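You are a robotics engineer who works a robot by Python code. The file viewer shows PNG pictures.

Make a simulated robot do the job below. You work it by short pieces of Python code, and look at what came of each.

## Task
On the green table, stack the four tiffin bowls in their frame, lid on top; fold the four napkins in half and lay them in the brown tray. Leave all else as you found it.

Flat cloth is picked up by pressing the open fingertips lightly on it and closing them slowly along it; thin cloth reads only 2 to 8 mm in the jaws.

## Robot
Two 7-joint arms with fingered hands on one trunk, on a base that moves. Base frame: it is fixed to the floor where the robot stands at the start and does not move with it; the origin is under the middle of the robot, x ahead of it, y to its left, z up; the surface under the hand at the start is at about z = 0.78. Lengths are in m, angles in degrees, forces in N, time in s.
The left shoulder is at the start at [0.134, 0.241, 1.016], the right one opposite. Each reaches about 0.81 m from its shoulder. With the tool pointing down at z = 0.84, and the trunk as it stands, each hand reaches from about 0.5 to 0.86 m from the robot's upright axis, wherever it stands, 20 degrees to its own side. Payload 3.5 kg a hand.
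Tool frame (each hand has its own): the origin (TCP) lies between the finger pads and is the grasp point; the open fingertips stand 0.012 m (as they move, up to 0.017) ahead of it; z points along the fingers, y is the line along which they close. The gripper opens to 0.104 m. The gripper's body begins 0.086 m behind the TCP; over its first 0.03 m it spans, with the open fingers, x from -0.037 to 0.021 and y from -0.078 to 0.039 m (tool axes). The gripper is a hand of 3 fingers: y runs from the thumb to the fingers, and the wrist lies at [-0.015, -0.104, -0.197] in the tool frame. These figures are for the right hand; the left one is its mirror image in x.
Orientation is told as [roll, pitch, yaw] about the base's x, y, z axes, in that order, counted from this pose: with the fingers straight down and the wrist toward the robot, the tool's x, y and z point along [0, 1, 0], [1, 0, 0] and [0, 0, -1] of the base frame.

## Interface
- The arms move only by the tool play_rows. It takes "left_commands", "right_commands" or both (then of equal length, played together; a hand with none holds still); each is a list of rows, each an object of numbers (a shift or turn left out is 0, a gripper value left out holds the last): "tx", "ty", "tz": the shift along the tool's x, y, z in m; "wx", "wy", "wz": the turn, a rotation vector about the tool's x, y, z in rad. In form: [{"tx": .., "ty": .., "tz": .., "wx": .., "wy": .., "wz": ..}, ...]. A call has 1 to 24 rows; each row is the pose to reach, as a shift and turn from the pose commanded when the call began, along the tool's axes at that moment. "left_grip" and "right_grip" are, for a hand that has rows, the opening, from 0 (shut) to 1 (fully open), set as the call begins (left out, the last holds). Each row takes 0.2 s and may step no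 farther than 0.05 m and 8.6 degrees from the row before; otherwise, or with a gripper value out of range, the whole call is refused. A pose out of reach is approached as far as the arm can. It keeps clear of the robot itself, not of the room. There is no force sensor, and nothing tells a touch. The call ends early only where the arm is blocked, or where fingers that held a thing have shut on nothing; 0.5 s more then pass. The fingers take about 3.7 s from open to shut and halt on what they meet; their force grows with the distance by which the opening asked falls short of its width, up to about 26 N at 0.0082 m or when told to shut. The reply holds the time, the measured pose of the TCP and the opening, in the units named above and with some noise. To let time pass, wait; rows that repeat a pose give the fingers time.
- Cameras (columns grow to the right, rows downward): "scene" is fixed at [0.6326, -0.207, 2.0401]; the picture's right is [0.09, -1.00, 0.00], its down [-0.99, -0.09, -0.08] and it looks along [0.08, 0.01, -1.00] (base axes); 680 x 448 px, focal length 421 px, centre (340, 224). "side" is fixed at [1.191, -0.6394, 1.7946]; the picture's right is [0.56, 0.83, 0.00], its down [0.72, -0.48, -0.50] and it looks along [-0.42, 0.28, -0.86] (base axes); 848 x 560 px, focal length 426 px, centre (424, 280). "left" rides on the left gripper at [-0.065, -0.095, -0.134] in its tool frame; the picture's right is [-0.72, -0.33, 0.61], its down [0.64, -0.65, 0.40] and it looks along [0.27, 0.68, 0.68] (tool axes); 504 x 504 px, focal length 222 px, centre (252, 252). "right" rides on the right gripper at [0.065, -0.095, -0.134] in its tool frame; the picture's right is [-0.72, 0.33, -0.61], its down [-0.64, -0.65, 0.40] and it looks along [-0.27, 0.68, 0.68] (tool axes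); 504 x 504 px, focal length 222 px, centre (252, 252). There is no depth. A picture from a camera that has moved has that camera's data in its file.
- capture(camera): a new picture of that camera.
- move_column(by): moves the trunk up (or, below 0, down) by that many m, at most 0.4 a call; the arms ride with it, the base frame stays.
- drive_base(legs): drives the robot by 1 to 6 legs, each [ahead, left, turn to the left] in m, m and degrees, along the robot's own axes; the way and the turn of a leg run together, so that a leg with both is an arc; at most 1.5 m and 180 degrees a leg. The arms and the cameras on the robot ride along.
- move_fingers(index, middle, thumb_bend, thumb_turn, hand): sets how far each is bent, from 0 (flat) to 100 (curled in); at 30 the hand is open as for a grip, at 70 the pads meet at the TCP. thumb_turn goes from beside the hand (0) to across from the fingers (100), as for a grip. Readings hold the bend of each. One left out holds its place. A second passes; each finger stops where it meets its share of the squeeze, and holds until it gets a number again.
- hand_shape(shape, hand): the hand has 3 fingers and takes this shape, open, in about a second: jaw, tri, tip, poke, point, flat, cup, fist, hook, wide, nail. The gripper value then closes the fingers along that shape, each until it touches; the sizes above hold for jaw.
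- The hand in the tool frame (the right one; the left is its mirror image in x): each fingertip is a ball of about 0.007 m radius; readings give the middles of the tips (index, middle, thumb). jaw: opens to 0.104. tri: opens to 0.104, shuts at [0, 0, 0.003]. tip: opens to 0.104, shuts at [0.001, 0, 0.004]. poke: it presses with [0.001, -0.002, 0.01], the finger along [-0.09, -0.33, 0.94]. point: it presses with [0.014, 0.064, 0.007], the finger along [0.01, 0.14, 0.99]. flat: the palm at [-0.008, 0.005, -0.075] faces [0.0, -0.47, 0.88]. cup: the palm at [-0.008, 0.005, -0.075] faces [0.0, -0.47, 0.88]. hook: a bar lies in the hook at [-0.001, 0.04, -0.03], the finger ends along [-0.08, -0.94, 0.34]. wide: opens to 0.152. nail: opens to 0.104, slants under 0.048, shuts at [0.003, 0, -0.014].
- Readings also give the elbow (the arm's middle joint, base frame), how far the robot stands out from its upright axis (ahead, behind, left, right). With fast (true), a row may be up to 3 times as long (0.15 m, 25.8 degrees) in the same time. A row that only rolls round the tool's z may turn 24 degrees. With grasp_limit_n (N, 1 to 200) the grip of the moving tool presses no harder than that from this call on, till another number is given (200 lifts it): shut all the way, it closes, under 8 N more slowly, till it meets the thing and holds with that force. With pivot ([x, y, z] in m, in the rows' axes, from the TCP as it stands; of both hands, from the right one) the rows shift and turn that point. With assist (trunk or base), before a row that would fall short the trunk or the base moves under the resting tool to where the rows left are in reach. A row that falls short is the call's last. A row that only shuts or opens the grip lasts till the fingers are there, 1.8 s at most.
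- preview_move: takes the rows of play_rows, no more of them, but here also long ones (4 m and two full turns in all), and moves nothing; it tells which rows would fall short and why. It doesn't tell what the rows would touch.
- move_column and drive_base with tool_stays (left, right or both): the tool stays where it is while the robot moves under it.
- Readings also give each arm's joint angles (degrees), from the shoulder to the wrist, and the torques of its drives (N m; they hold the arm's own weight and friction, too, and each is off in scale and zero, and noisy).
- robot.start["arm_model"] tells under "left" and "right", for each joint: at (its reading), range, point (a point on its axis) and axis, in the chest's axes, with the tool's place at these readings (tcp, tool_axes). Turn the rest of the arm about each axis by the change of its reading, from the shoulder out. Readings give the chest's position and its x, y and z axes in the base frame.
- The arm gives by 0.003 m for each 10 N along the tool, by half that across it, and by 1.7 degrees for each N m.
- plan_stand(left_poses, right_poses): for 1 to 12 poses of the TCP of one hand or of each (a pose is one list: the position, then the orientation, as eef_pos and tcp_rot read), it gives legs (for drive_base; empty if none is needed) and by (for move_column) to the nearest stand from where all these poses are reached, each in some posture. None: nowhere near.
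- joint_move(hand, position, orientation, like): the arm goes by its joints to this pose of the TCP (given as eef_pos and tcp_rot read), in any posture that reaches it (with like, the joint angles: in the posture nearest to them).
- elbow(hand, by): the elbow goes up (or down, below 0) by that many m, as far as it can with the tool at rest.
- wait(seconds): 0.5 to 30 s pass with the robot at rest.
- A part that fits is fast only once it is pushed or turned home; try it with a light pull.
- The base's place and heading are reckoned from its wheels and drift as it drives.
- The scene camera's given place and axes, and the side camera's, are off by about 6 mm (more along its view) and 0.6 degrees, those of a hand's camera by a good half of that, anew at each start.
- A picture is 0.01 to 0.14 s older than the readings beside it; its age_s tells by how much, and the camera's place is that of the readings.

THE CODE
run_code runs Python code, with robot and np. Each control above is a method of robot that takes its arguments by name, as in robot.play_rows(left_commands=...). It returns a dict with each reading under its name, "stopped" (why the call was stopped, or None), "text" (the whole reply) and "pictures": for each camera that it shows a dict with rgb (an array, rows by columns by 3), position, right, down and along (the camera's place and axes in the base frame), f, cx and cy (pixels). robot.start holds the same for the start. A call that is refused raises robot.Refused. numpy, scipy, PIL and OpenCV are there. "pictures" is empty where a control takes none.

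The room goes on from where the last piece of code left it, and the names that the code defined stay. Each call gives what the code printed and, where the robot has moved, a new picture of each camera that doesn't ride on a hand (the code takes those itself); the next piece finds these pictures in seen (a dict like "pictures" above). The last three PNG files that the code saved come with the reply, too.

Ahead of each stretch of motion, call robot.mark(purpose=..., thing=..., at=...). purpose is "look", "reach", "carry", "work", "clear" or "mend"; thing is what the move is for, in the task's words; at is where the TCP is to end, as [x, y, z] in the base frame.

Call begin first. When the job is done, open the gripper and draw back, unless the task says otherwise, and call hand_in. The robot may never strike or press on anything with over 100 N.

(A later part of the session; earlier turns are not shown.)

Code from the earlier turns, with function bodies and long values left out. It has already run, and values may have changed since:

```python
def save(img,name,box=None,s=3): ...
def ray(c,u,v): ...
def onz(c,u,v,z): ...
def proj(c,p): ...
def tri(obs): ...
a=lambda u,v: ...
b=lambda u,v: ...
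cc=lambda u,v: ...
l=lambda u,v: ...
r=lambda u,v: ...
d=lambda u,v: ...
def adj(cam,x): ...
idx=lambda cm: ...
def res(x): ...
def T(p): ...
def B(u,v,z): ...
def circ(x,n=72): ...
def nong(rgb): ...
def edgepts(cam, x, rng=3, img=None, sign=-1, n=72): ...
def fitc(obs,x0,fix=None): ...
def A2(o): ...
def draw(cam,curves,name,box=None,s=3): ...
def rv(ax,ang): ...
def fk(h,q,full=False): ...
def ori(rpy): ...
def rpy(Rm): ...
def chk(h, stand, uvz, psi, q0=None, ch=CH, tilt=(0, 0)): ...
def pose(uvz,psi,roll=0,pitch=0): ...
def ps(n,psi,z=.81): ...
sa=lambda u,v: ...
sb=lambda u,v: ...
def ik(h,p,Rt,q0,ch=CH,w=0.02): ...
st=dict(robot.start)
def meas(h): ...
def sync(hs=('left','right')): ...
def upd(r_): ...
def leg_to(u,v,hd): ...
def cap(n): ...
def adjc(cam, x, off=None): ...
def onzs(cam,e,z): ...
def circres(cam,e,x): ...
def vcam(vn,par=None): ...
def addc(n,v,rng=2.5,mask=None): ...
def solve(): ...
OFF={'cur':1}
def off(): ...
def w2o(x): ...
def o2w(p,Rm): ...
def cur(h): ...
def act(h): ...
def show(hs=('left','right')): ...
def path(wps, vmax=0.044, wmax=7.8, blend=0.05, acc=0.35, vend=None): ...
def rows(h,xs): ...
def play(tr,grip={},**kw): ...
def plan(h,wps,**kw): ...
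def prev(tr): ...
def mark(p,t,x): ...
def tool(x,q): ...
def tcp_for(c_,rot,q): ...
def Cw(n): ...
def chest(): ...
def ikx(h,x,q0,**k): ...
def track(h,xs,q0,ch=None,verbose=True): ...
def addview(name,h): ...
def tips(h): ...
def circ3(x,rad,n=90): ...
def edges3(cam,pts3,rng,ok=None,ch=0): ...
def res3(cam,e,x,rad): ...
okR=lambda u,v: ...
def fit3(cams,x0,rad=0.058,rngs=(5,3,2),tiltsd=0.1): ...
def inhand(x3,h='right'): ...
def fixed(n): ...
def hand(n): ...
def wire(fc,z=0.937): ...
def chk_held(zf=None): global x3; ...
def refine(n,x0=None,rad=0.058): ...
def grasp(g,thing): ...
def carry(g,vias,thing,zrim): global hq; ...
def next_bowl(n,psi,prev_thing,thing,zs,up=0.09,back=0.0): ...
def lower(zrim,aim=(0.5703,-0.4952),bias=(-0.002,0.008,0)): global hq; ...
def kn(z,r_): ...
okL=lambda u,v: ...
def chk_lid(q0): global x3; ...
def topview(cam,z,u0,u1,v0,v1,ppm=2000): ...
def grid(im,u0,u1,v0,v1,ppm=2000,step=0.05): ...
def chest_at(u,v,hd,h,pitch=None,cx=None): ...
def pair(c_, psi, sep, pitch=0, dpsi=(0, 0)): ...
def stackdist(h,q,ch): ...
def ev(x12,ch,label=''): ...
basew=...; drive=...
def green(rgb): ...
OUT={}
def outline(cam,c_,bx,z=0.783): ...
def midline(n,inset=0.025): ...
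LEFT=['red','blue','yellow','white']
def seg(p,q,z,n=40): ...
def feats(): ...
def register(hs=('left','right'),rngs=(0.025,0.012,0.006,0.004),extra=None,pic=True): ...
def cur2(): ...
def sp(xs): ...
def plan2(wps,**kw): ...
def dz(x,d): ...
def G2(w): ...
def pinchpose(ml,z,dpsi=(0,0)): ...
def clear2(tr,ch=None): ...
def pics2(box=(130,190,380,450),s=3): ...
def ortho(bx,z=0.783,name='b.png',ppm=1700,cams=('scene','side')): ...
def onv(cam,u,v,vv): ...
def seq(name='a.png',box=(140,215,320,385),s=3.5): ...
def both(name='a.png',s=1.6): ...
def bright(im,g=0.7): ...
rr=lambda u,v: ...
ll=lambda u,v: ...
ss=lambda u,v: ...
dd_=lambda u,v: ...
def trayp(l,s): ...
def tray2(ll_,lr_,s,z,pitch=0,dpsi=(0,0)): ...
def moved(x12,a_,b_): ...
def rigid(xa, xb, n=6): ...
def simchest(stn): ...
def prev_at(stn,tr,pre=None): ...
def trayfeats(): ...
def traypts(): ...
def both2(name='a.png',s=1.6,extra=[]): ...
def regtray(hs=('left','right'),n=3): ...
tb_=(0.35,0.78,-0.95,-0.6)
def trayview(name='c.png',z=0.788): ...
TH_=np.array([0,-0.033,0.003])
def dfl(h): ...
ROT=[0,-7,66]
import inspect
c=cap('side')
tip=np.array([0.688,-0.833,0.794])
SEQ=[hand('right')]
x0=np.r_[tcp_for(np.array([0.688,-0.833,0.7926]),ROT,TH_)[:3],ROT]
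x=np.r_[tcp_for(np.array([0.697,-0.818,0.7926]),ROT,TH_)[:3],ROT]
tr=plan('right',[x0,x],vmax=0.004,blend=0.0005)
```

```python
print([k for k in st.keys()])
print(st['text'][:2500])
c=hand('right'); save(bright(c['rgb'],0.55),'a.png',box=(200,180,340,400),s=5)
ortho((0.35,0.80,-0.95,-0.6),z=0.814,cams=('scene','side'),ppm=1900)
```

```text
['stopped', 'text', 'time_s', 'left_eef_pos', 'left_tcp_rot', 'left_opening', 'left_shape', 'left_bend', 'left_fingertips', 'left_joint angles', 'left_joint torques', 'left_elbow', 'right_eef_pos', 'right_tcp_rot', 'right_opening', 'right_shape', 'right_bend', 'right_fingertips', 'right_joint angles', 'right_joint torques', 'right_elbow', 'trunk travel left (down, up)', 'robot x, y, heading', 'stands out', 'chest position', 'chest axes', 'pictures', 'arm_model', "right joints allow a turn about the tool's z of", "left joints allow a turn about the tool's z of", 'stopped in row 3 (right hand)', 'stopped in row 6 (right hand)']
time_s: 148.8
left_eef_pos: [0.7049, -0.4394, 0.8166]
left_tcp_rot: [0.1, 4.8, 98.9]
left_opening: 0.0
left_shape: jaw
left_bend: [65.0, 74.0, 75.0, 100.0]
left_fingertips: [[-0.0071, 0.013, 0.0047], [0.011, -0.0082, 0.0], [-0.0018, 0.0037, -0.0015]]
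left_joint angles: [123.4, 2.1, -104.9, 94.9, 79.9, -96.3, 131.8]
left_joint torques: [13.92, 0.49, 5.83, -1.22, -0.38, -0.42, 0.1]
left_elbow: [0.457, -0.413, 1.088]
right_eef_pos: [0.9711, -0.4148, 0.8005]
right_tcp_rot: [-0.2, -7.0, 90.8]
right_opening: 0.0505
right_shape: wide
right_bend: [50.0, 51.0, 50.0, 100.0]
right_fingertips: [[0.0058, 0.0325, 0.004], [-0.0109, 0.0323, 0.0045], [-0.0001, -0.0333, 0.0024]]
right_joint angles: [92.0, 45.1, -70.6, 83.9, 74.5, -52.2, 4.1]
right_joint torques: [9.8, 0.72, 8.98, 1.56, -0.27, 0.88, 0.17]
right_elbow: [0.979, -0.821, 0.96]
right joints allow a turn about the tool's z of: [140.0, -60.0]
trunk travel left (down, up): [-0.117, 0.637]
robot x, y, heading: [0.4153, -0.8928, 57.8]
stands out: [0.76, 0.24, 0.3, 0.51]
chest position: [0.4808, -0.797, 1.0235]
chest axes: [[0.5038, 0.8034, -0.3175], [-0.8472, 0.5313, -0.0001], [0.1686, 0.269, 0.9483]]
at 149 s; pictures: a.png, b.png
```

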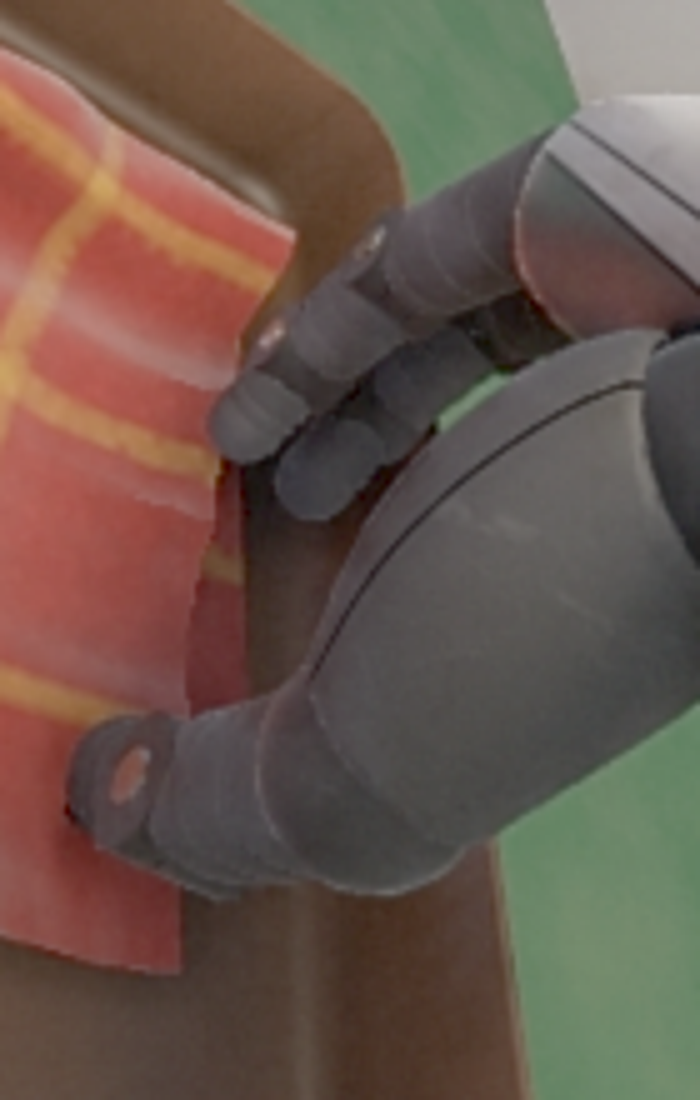

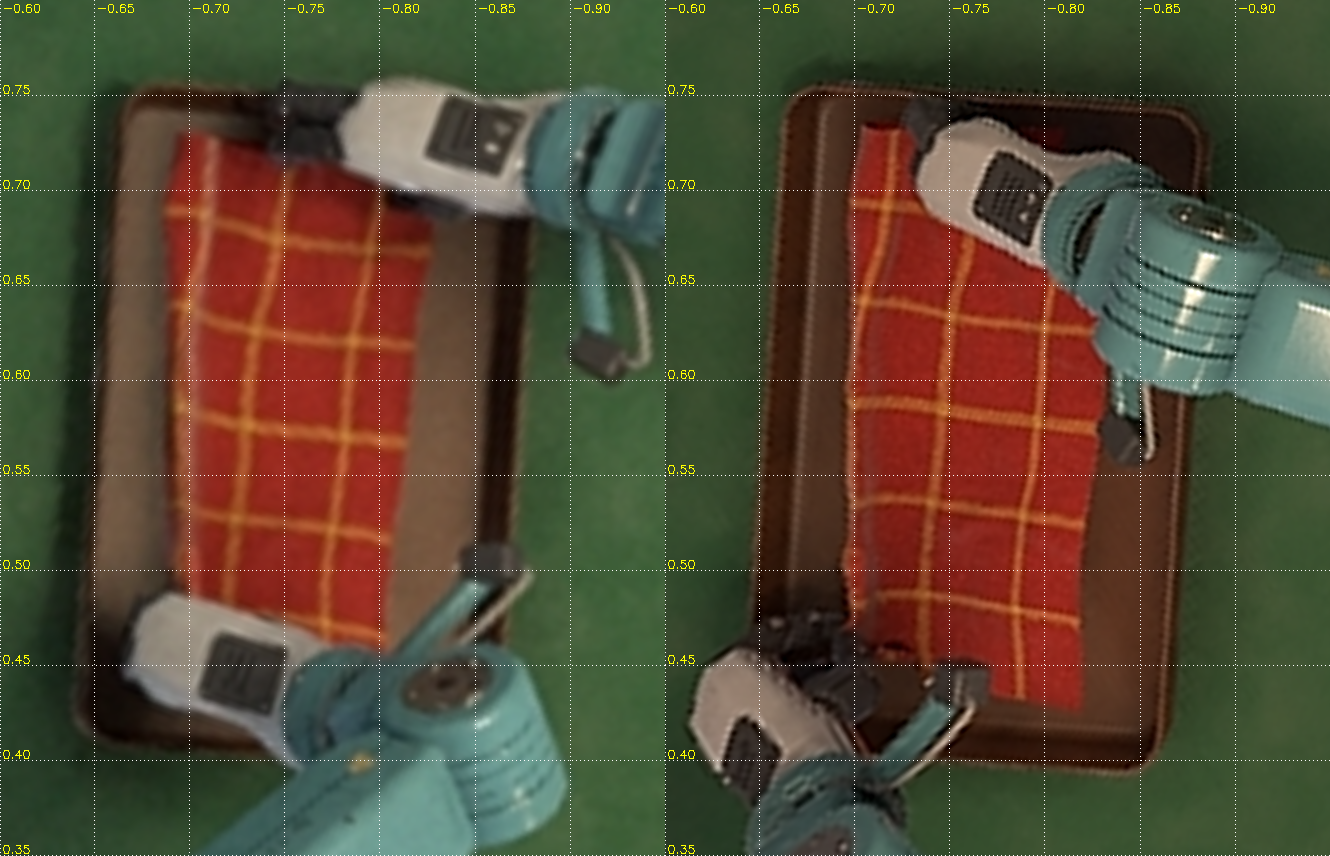

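```python
ROT2=[0,-9,84]
def tp(u,v,z,R): return np.r_[tcp_for(np.array([u,v,z]),R,TH_)[:3],R]
w1=[tp(0.697,-0.818,0.799,[0,-8,68]),tp(0.702,-0.830,0.799,ROT2),tp(0.702,-0.830,0.7932,ROT2)]
tr=plan('right',w1,vmax=0.008,blend=0.002)
print(len(tr)); prev({'right':tr})
mark('mend','red napkin',w1[-1][:3])
play({'right':tr})
show(); print(dfl('right'))
ortho((0.58,0.78,-0.92,-0.66),z=0.787,cams=('side','right'),ppm=2800)
c=hand('right'); save(bright(c['rgb'],0.6),'a.png',box=(160,180,340,400),s=4)
```

```text
7
7 rows; every row is in reach
right fingertips at the last pose, as now bent (base frame): [[0.955, -0.397, 0.803], [0.971, -0.39, 0.803], [0.981, -0.456, 0.794]]
left act [ 0.4577 -0.7005  0.8166  0.1     4.8    74.3151] cmd [ 0.4579 -0.7003  0.816 ] open 0.0 q [123.4, 2.1, -104.9, 94.9, 79.9, -96.3, 131.8]
right act [ 0.7057 -0.7986  0.8018  0.     -9.2    84.1151] cmd [ 0.7054 -0.7981  0.8013] open 0.0502 q [89.3, 44.6, -64.9, 75.9, 94.5, -55.5, -28.8]
t 150.9 chest [0.4809, -0.797, 1.0235] [0.5038, 0.8034, -0.3175]
[ 0.3 -0.6  0.5]
at 151 s; pictures: scene, side, b.png, a.png
```

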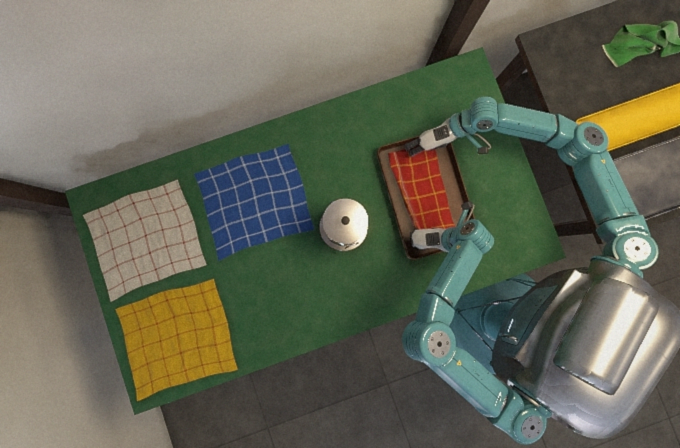

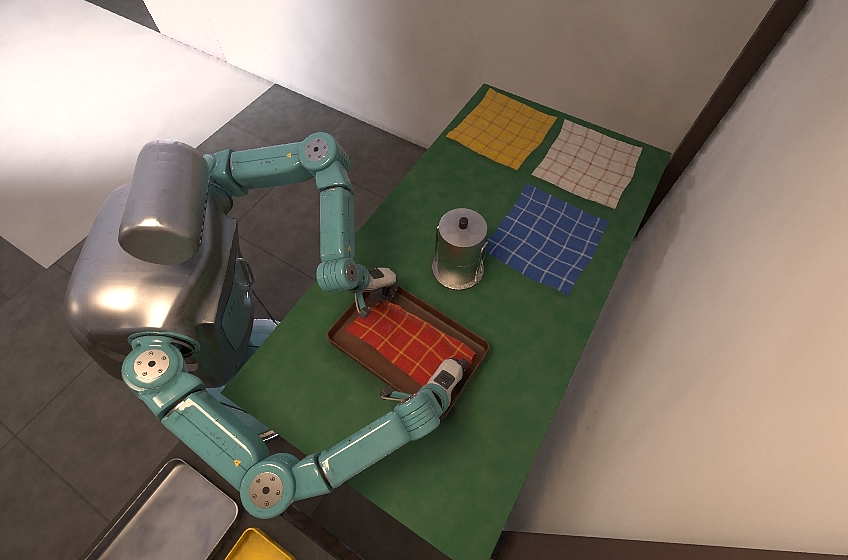

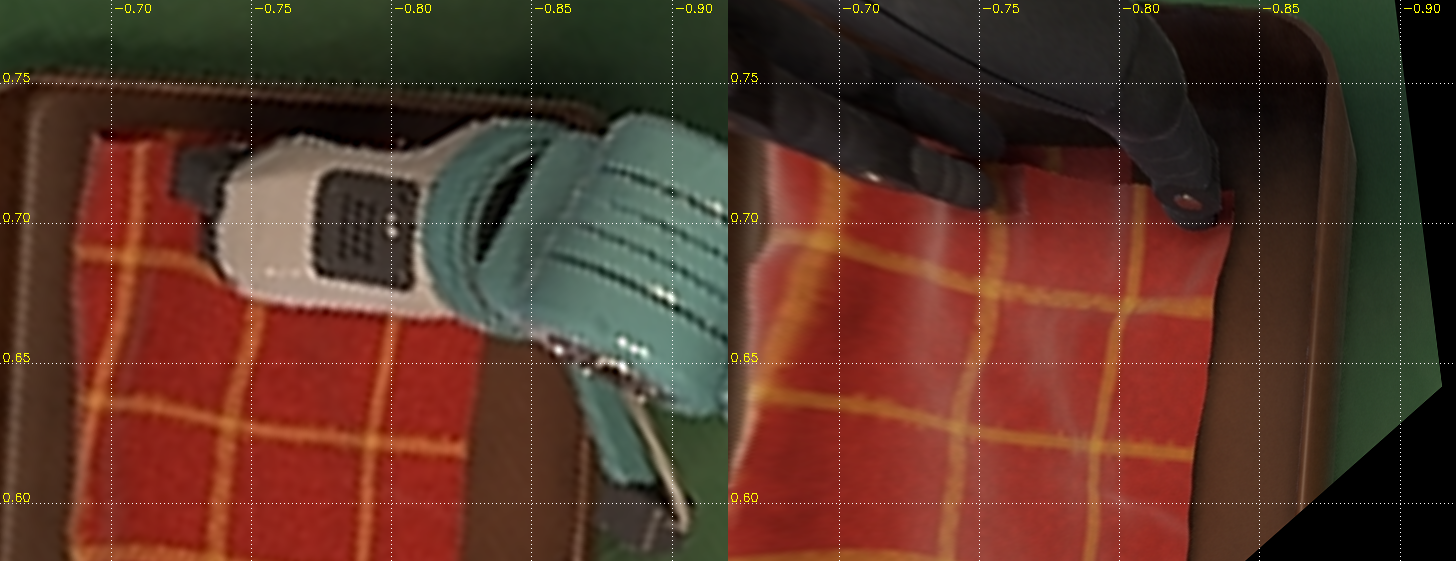

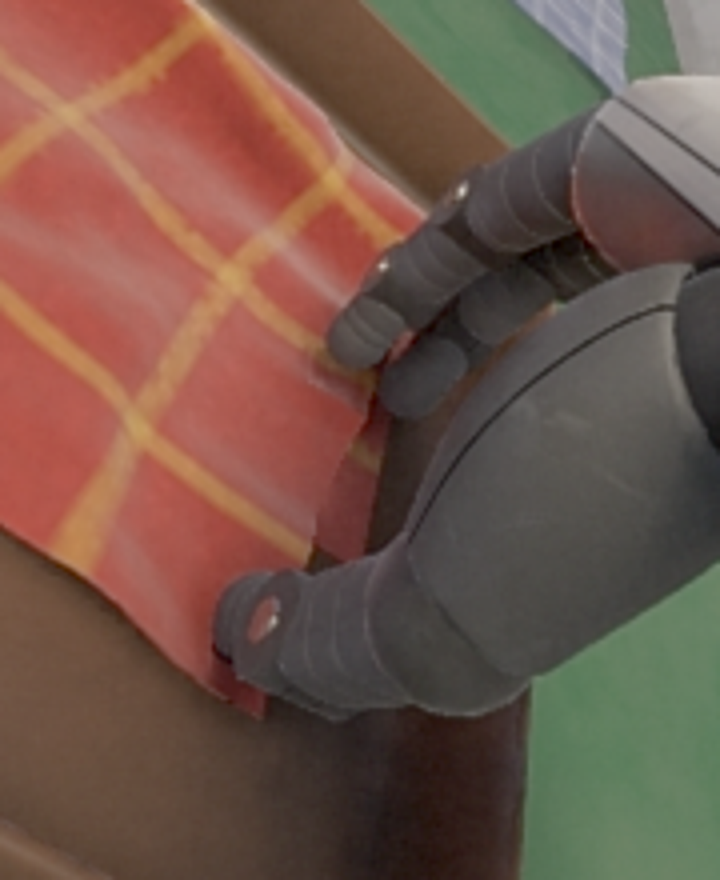

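```python
x=tp(0.709,-0.814,0.7932,ROT2)
mark('work','red napkin',x[:3])
play({'right':plan('right',[x],vmax=0.004)})
show(); print(dfl('right'))
ortho((0.58,0.78,-0.92,-0.66),z=0.787,cams=('side','right'),ppm=2800)
c=hand('right'); save(bright(c['rgb'],0.6),'a.png',box=(160,180,340,400),s=4)
```

```text
left act [ 0.4577 -0.7006  0.8166  0.1     4.8    74.3151] cmd [ 0.4579 -0.7003  0.816 ] open 0.0 q [123.4, 2.1, -104.9, 94.9, 79.9, -96.3, 131.8]
right act [ 0.7122 -0.7825  0.8021  0.     -9.1    84.1151] cmd [ 0.7124 -0.7821  0.8013] open 0.0502 q [90.3, 41.0, -64.9, 71.2, 94.1, -56.0, -30.0]
t 152.8 chest [0.4808, -0.797, 1.0235] [0.5038, 0.8034, -0.3175]
[-0.1 -0.4  0.8]
at 153 s; pictures: scene, side, b.png, a.png
```

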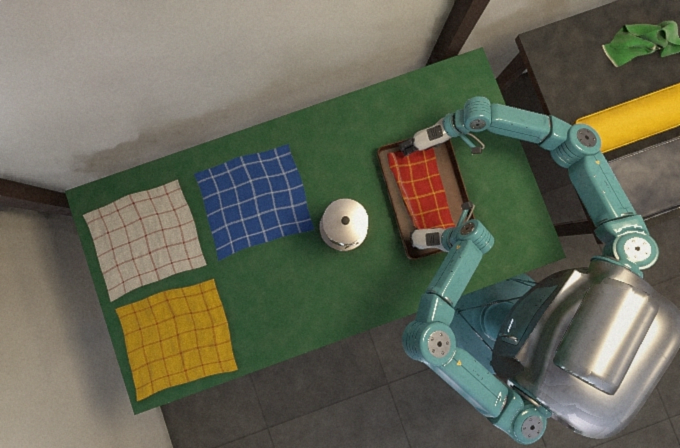

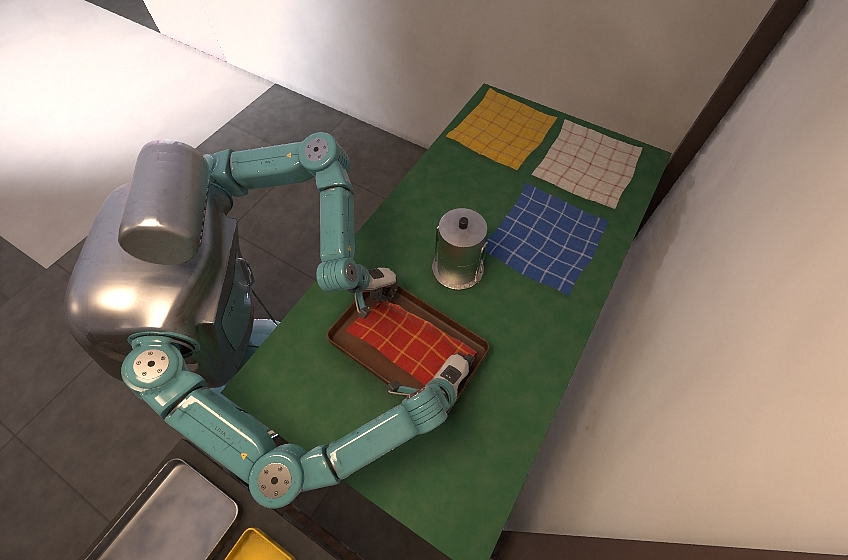

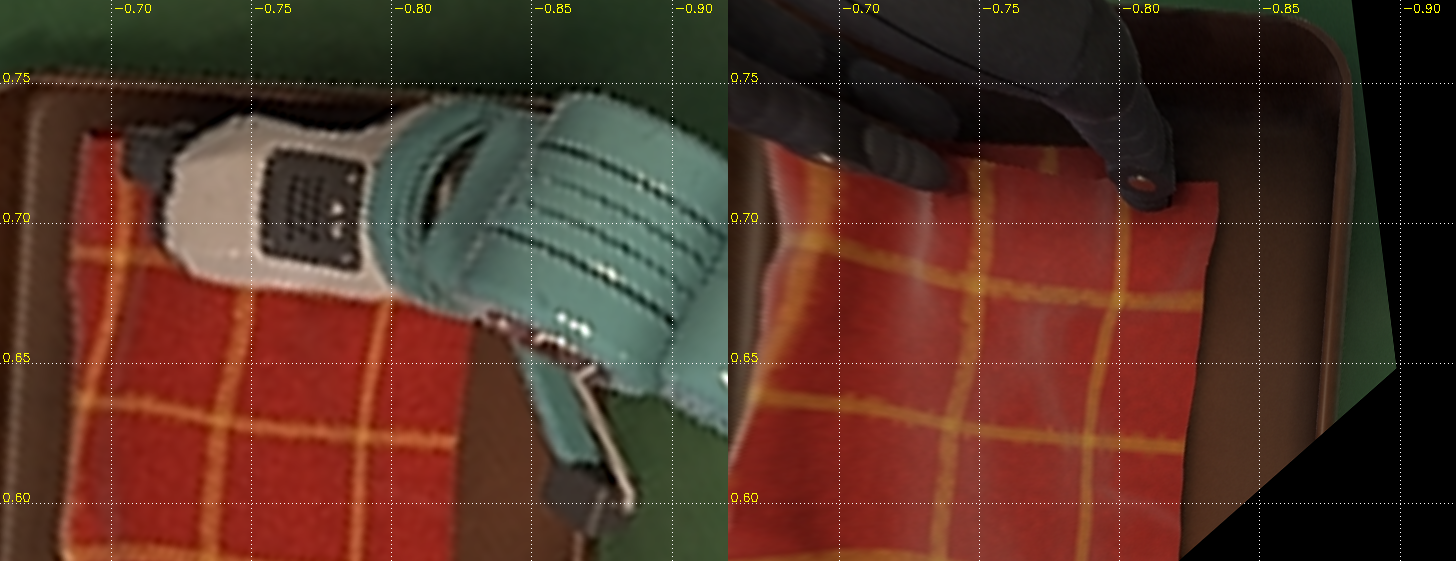

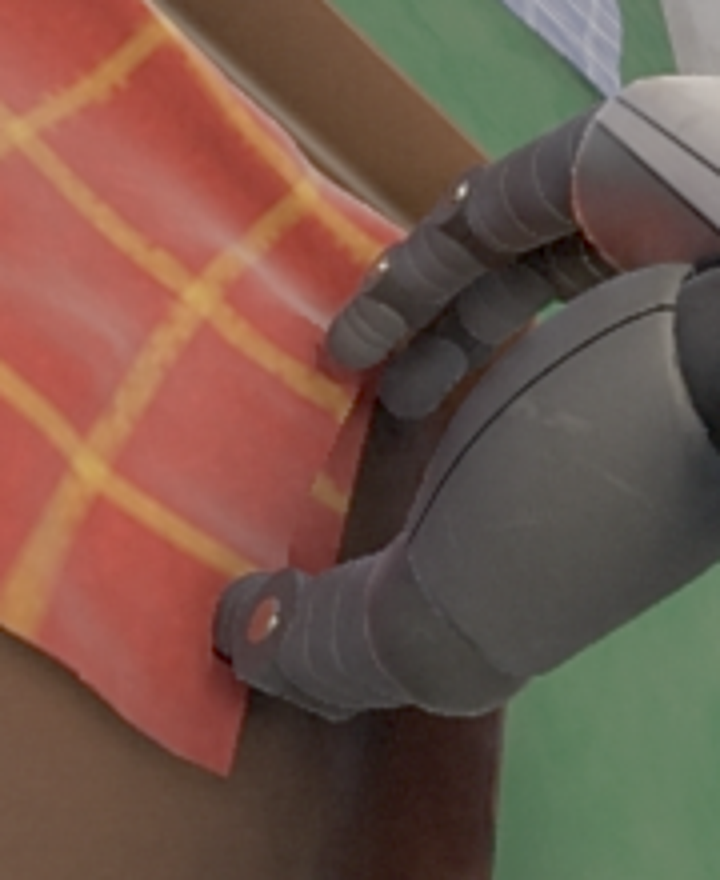

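```python
w1=[tp(0.708,-0.816,0.798,ROT2),tp(0.703,-0.826,0.798,ROT2),tp(0.703,-0.826,0.7924,ROT2)]
x=tp(0.711,-0.808,0.7924,ROT2)
mark('mend','red napkin',x[:3])
t1=plan('right',w1,vmax=0.008,blend=0.002)
t2=path([w1[-1],x],vmax=0.004)
print(t1.shape,t2.shape,t2[0],w1[-1])
play({'right':np.vstack([t1,t2])})
show(); print(dfl('right'))
ortho((0.58,0.78,-0.92,-0.66),z=0.787,cams=('side','right'),ppm=2800)
c=hand('right'); save(bright(c['rgb'],0.6),'a.png',box=(160,180,340,400),s=4)
```

```text
(6, 6) (8, 6) [ 0.7067 -0.7934  0.8005  0.     -9.     84.    ] [ 0.7064 -0.7941  0.8005  0.     -9.     84.    ]
left act [ 0.4576 -0.7006  0.8166  0.1     4.8    74.3151] cmd [ 0.4579 -0.7003  0.816 ] open 0.0 q [123.4, 2.1, -105.0, 94.8, 79.9, -96.3, 131.8]
right act [ 0.7148 -0.7772  0.8014  0.     -9.     84.1151] cmd [ 0.7144 -0.7761  0.8005] open 0.0502 q [91.6, 39.9, -66.7, 69.2, 95.2, -55.5, -30.8]
t 155.8 chest [0.4807, -0.7972, 1.0237] [0.5038, 0.8035, -0.3172]
[ 0.5 -1.1  0.9]
at 156 s; pictures: scene, side, b.png, a.png
```

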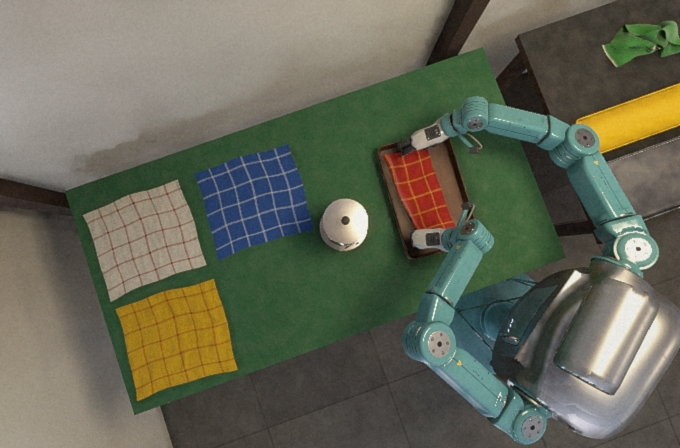

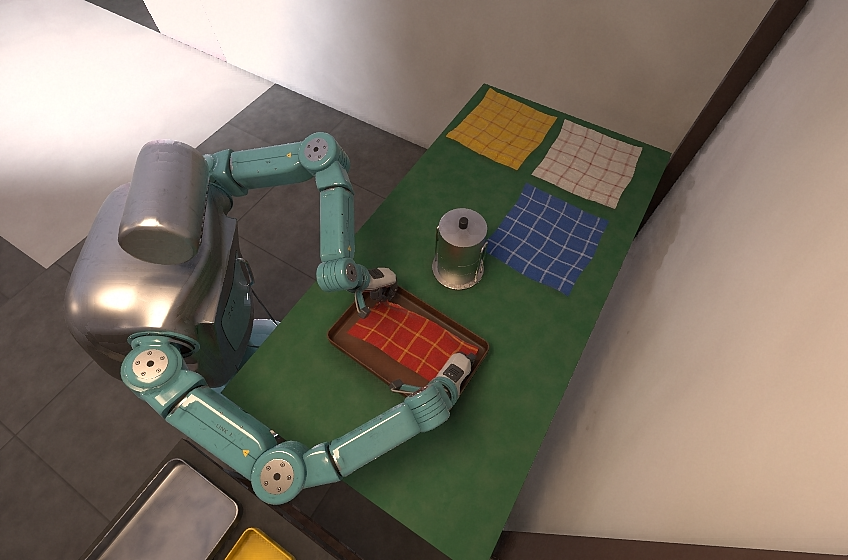

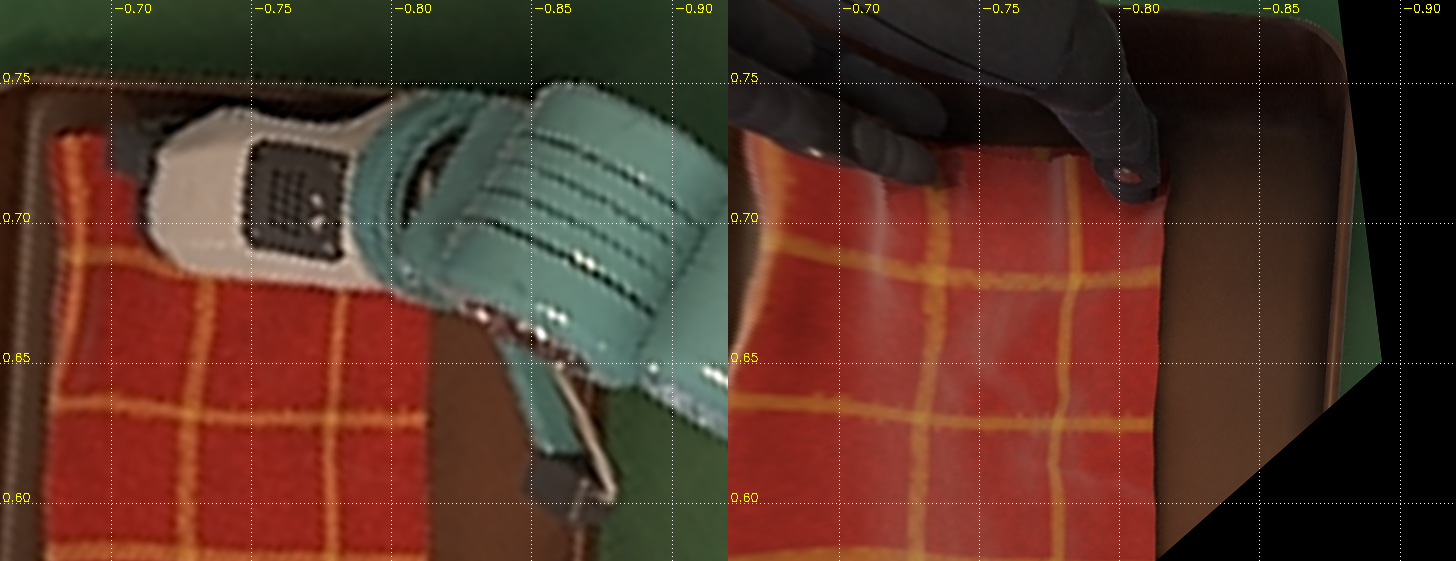

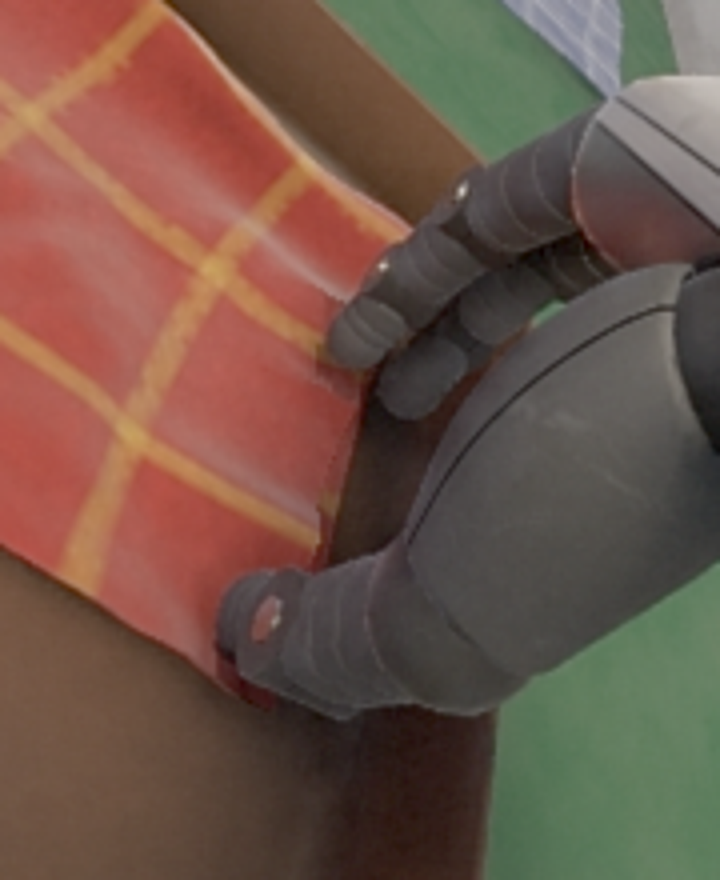

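```python
xl=cur('left'); xr=cur('right')
mark('clear','red napkin',xl[:3]+[0,0,0.07])
# open left while right lifts
n=6
L=np.array([xl+np.array([0,0.0,0.0,0,0,0])+np.array([0,0.004,0.006,0,0,0])*(i+1)/n for i in range(n)])
R=np.array([xr+np.array([-0.002,0,0.025,0,2,0])*((i+1)/n)**1.5 for i in range(n)])
a=np.r_[L[-1],R[-1]]
b=np.r_[L[-1]+[-0.005,0,0.07,0,-3,0],R[-1]+[-0.02,-0.01,0.07,0,4,-6]]
t2=path([a,b],vmax=0.02)
tr={'left':np.vstack([L,t2[:,:6]]),'right':np.vstack([R,t2[:,6:]])}
prev(tr)
play(tr,grip={'left':0.05/0.104})
show()
ortho(tb_,z=0.787,cams=('side','left'))
both('a.png')
```

```text
13 rows; every row is in reach
left fingertips at the last pose, as now bent (base frame): [[0.703, -0.424, 0.888], [0.689, -0.447, 0.893], [0.7, -0.435, 0.894]]
right fingertips at the last pose, as now bent (base frame): [[0.941, -0.39, 0.893], [0.958, -0.386, 0.893], [0.961, -0.451, 0.891]]
left act [ 0.4521 -0.6968  0.8925  0.2     1.8    74.4151] cmd [ 0.4529 -0.6963  0.892 ] open 0.0498 q [131.2, 3.0, -100.1, 95.0, 85.1, -102.5, 128.4]
right act [ 0.6923 -0.7871  0.8958  0.2    -3.1    78.0151] cmd [ 0.6924 -0.7861  0.8955] open 0.0502 q [103.3, 41.2, -67.7, 77.3, 89.2, -68.1, -10.8]
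t 158.9 chest [0.4807, -0.7976, 1.0245] [0.504, 0.8038, -0.3162]
at 159 s; pictures: scene, side, b.png, a.png
```

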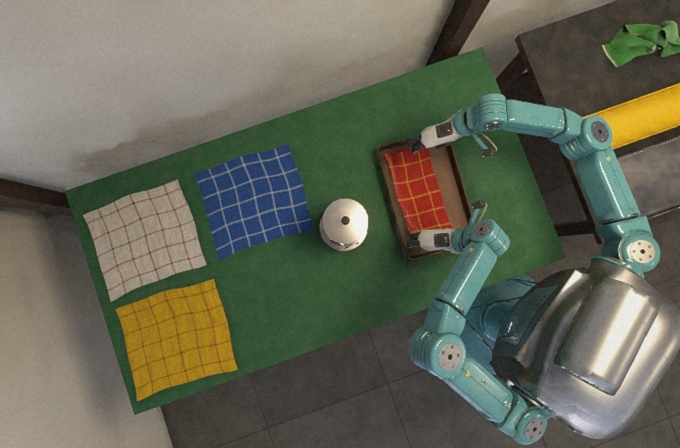

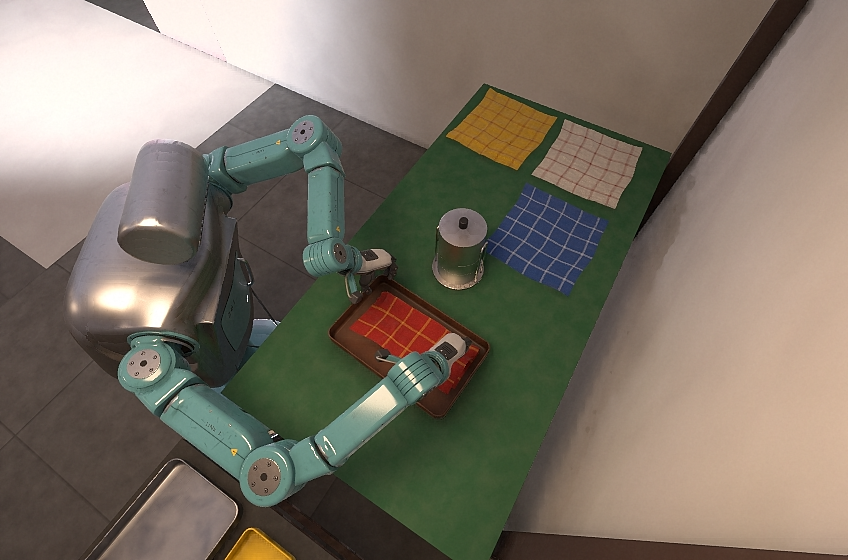

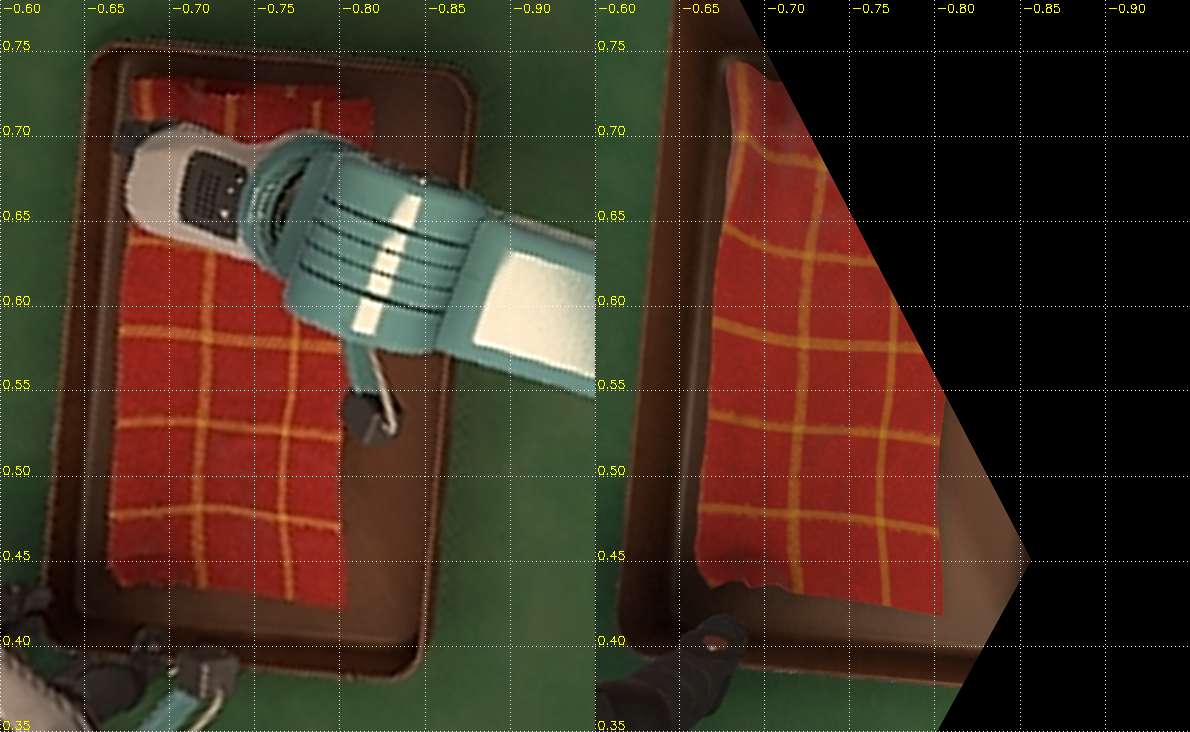

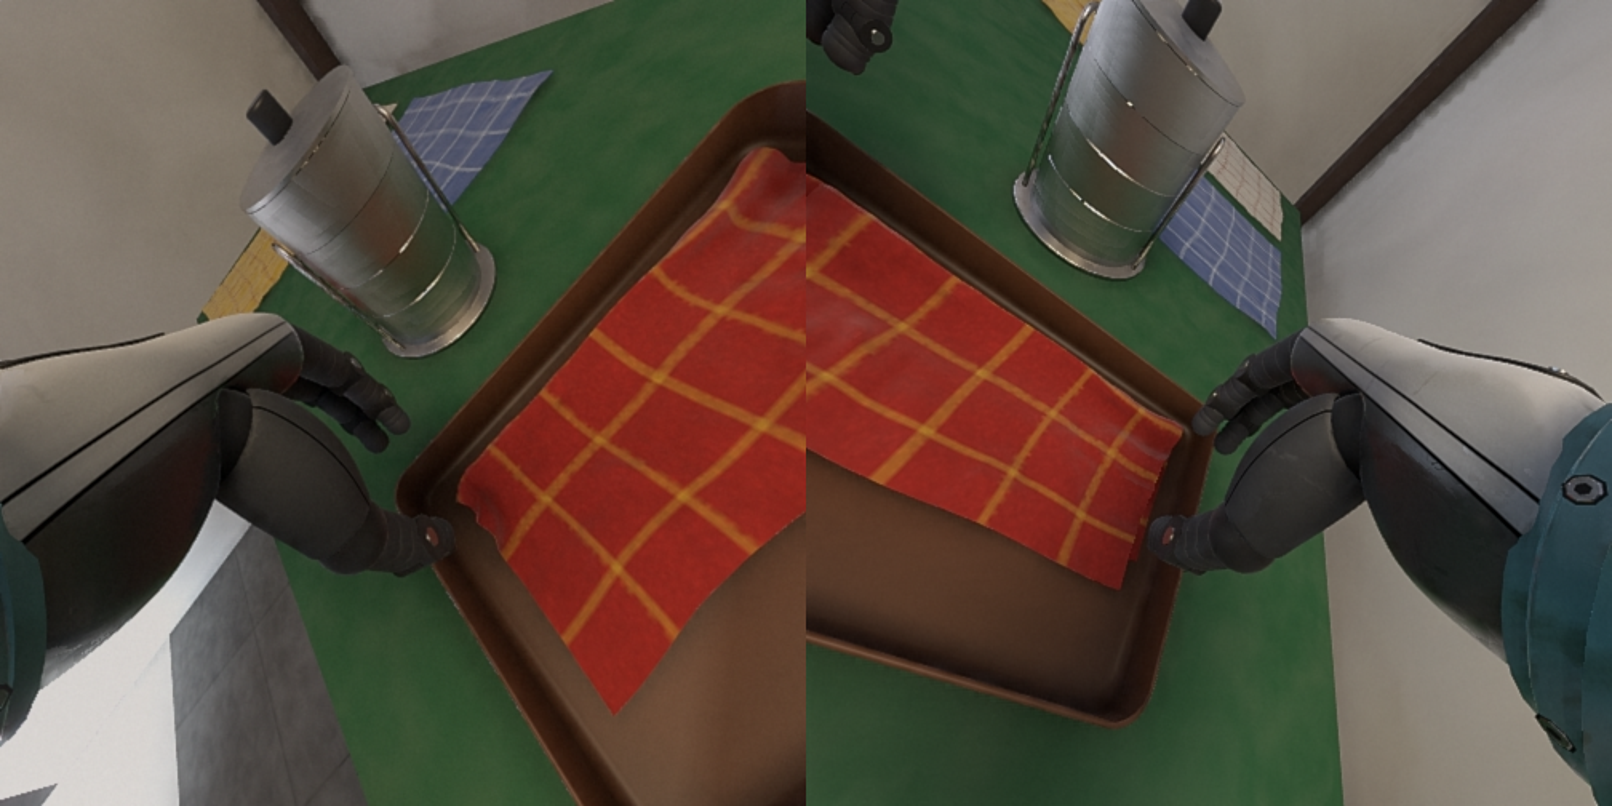

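```python
c=cap('side')
print(type(c), c.keys())
for p in [(277,85),(427,148),(200,137),(330,105)]:
    print(p, onz(c,p[0],p[1],0.0))
print(basew(), OFF, LEFT)
print(midline('yellow'))
print(pinchpose(midline('yellow'),0.79))
print(np.array(OUT['yellow']).shape)
import dis
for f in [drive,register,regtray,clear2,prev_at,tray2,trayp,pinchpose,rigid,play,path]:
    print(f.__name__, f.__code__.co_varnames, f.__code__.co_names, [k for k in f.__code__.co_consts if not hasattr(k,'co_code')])
ortho((-0.6,1.1,-1.3,0.9),z=0.0,cams=('side',),ppm=450)
```

```text
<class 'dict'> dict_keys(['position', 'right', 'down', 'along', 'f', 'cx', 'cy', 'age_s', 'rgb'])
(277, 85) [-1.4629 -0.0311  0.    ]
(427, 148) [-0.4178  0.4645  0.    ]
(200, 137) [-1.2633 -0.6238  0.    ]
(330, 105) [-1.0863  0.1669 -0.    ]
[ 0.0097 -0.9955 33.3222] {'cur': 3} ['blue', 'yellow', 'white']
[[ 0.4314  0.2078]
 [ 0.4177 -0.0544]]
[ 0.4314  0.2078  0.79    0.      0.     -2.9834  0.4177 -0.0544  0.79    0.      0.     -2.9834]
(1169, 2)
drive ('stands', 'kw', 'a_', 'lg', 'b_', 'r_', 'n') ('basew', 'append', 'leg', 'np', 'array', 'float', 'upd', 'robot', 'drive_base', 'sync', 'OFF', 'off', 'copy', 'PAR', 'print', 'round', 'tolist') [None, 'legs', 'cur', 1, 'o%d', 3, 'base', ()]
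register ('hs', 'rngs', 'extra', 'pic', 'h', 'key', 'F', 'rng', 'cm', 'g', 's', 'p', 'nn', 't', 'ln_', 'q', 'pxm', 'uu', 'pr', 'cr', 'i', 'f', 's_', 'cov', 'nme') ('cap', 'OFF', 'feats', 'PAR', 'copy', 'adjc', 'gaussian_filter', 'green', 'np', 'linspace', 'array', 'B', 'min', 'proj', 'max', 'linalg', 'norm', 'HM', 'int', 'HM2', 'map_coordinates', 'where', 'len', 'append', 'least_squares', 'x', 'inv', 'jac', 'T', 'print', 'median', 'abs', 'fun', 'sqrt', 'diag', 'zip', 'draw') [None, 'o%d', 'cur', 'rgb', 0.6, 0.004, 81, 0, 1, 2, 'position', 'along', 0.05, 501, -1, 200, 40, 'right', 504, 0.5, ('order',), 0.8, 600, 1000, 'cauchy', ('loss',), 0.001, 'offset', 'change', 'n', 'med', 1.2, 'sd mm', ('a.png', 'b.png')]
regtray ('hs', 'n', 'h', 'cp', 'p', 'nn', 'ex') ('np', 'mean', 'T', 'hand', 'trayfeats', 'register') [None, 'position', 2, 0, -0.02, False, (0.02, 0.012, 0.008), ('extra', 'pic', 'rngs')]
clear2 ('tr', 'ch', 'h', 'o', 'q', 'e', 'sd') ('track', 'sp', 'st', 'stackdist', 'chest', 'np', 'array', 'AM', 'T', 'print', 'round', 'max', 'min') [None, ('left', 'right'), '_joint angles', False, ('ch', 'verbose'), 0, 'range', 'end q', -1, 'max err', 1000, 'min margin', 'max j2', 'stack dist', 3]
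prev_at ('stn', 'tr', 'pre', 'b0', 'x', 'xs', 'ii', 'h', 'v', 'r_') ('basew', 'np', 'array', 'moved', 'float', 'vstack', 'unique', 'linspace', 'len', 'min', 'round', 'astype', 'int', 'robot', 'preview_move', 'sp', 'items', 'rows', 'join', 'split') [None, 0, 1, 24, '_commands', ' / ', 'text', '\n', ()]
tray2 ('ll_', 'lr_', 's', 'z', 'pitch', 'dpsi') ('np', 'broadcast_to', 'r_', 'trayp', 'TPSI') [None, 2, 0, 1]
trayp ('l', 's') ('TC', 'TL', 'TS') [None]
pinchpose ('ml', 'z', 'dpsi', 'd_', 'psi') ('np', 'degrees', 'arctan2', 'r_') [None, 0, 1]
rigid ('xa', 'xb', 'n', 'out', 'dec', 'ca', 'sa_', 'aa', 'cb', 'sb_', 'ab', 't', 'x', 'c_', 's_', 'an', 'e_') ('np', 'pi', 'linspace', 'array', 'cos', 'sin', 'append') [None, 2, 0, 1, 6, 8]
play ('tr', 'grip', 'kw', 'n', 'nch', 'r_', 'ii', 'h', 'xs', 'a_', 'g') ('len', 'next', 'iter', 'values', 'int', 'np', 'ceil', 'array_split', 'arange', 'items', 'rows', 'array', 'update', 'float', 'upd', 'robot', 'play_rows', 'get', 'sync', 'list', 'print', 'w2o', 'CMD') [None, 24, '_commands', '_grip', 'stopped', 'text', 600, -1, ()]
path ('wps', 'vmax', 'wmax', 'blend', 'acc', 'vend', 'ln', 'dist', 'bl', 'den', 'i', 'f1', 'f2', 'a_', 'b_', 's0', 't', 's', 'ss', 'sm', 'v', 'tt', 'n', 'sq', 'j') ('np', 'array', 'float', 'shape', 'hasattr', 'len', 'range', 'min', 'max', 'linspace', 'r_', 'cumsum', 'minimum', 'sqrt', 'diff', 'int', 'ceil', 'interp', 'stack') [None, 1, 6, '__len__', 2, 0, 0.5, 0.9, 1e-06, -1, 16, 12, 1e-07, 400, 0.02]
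at 159 s; pictures: b.png
```

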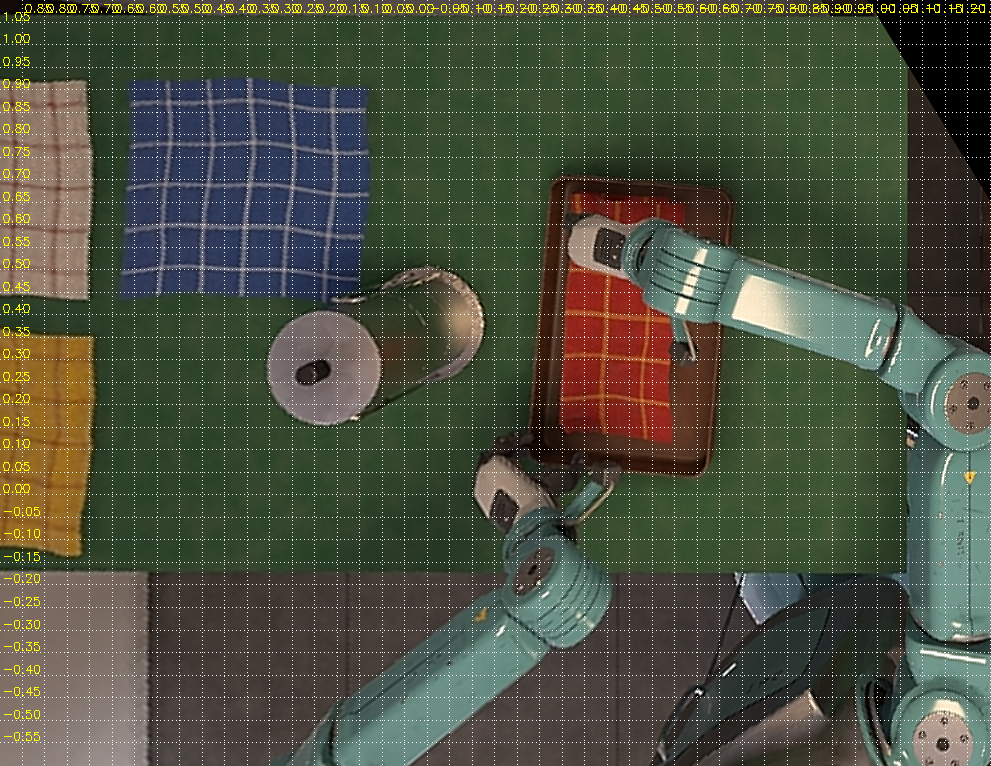

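```python
import types
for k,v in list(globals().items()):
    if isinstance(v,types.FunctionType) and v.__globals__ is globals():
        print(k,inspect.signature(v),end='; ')
print()
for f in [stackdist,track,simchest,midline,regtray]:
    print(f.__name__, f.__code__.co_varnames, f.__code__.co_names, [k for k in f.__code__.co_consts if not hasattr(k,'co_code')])
dis.dis(stackdist)
```

```text
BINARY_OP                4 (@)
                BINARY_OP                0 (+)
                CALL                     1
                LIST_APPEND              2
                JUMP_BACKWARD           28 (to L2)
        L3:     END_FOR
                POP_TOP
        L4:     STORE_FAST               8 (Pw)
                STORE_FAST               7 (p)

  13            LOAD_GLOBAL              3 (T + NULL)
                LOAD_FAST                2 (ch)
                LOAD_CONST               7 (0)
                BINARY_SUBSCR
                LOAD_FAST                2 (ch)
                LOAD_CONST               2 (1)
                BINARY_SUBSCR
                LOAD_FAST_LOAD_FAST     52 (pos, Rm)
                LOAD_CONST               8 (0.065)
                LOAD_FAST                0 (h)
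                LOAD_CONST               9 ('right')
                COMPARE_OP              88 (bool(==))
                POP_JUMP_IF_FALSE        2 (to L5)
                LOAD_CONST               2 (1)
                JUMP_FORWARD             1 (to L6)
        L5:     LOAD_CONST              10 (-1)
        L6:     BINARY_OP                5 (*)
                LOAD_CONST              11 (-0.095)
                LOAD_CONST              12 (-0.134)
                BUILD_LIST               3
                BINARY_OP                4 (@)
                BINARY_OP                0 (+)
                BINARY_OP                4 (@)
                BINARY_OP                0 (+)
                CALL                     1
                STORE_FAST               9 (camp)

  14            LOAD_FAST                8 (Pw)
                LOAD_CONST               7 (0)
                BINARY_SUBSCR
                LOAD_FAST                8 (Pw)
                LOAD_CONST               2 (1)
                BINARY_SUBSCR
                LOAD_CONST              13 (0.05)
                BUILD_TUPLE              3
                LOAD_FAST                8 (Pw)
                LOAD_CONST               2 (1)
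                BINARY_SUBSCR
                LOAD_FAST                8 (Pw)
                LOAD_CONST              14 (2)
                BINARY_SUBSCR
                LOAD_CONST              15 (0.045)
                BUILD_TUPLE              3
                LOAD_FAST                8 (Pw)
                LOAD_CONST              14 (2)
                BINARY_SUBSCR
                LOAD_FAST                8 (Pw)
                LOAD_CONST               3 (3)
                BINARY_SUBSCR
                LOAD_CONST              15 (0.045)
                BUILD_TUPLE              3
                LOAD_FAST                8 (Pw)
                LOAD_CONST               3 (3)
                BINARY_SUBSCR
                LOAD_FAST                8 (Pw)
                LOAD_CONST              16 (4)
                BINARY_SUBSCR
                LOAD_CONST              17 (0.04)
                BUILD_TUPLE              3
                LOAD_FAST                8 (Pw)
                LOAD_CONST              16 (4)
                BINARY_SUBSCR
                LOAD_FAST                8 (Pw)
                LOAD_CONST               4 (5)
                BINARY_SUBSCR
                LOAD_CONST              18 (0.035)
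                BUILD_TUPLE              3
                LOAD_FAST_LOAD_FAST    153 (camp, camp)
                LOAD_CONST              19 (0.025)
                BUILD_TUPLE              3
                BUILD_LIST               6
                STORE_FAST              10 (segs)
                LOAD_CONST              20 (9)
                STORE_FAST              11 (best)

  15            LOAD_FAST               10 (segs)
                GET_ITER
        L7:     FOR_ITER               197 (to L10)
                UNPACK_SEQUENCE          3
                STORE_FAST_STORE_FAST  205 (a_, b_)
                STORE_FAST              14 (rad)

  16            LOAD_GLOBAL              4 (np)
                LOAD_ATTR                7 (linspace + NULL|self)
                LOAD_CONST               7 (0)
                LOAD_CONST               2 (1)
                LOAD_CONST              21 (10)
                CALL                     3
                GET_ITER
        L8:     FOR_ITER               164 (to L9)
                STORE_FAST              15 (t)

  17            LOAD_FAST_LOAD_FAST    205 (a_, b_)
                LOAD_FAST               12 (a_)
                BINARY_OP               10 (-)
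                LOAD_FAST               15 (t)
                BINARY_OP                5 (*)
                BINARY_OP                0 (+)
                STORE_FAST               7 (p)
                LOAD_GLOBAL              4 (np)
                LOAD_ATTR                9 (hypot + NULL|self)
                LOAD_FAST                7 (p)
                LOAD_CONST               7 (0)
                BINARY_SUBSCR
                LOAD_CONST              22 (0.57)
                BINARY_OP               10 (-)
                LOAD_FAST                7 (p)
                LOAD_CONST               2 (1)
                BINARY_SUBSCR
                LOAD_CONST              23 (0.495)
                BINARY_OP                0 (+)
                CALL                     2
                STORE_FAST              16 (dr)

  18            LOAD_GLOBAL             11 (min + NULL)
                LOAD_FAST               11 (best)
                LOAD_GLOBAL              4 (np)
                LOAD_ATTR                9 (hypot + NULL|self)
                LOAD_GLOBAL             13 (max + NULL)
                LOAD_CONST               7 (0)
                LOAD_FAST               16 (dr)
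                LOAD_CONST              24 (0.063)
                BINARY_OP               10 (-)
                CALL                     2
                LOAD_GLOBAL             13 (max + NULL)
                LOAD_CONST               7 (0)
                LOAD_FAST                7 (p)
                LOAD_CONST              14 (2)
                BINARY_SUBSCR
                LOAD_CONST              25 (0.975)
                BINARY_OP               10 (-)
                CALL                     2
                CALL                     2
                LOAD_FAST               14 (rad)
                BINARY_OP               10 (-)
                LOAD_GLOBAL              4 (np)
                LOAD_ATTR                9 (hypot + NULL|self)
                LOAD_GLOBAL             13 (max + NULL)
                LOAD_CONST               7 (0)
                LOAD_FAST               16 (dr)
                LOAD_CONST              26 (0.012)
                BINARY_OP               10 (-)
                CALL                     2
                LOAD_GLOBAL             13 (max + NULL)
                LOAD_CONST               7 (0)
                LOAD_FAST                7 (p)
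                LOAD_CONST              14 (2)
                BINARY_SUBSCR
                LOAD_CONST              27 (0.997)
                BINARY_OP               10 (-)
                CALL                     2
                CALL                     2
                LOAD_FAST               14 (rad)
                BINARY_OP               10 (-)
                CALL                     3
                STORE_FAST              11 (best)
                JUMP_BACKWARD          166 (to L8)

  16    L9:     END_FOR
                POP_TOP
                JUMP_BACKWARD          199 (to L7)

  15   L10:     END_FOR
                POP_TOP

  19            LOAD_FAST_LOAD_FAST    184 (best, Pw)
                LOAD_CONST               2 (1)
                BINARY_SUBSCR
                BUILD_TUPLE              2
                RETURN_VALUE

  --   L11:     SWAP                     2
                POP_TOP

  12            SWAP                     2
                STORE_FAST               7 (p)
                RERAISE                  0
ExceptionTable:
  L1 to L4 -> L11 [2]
at 159 s; pictures: none, as the robot has not moved
```

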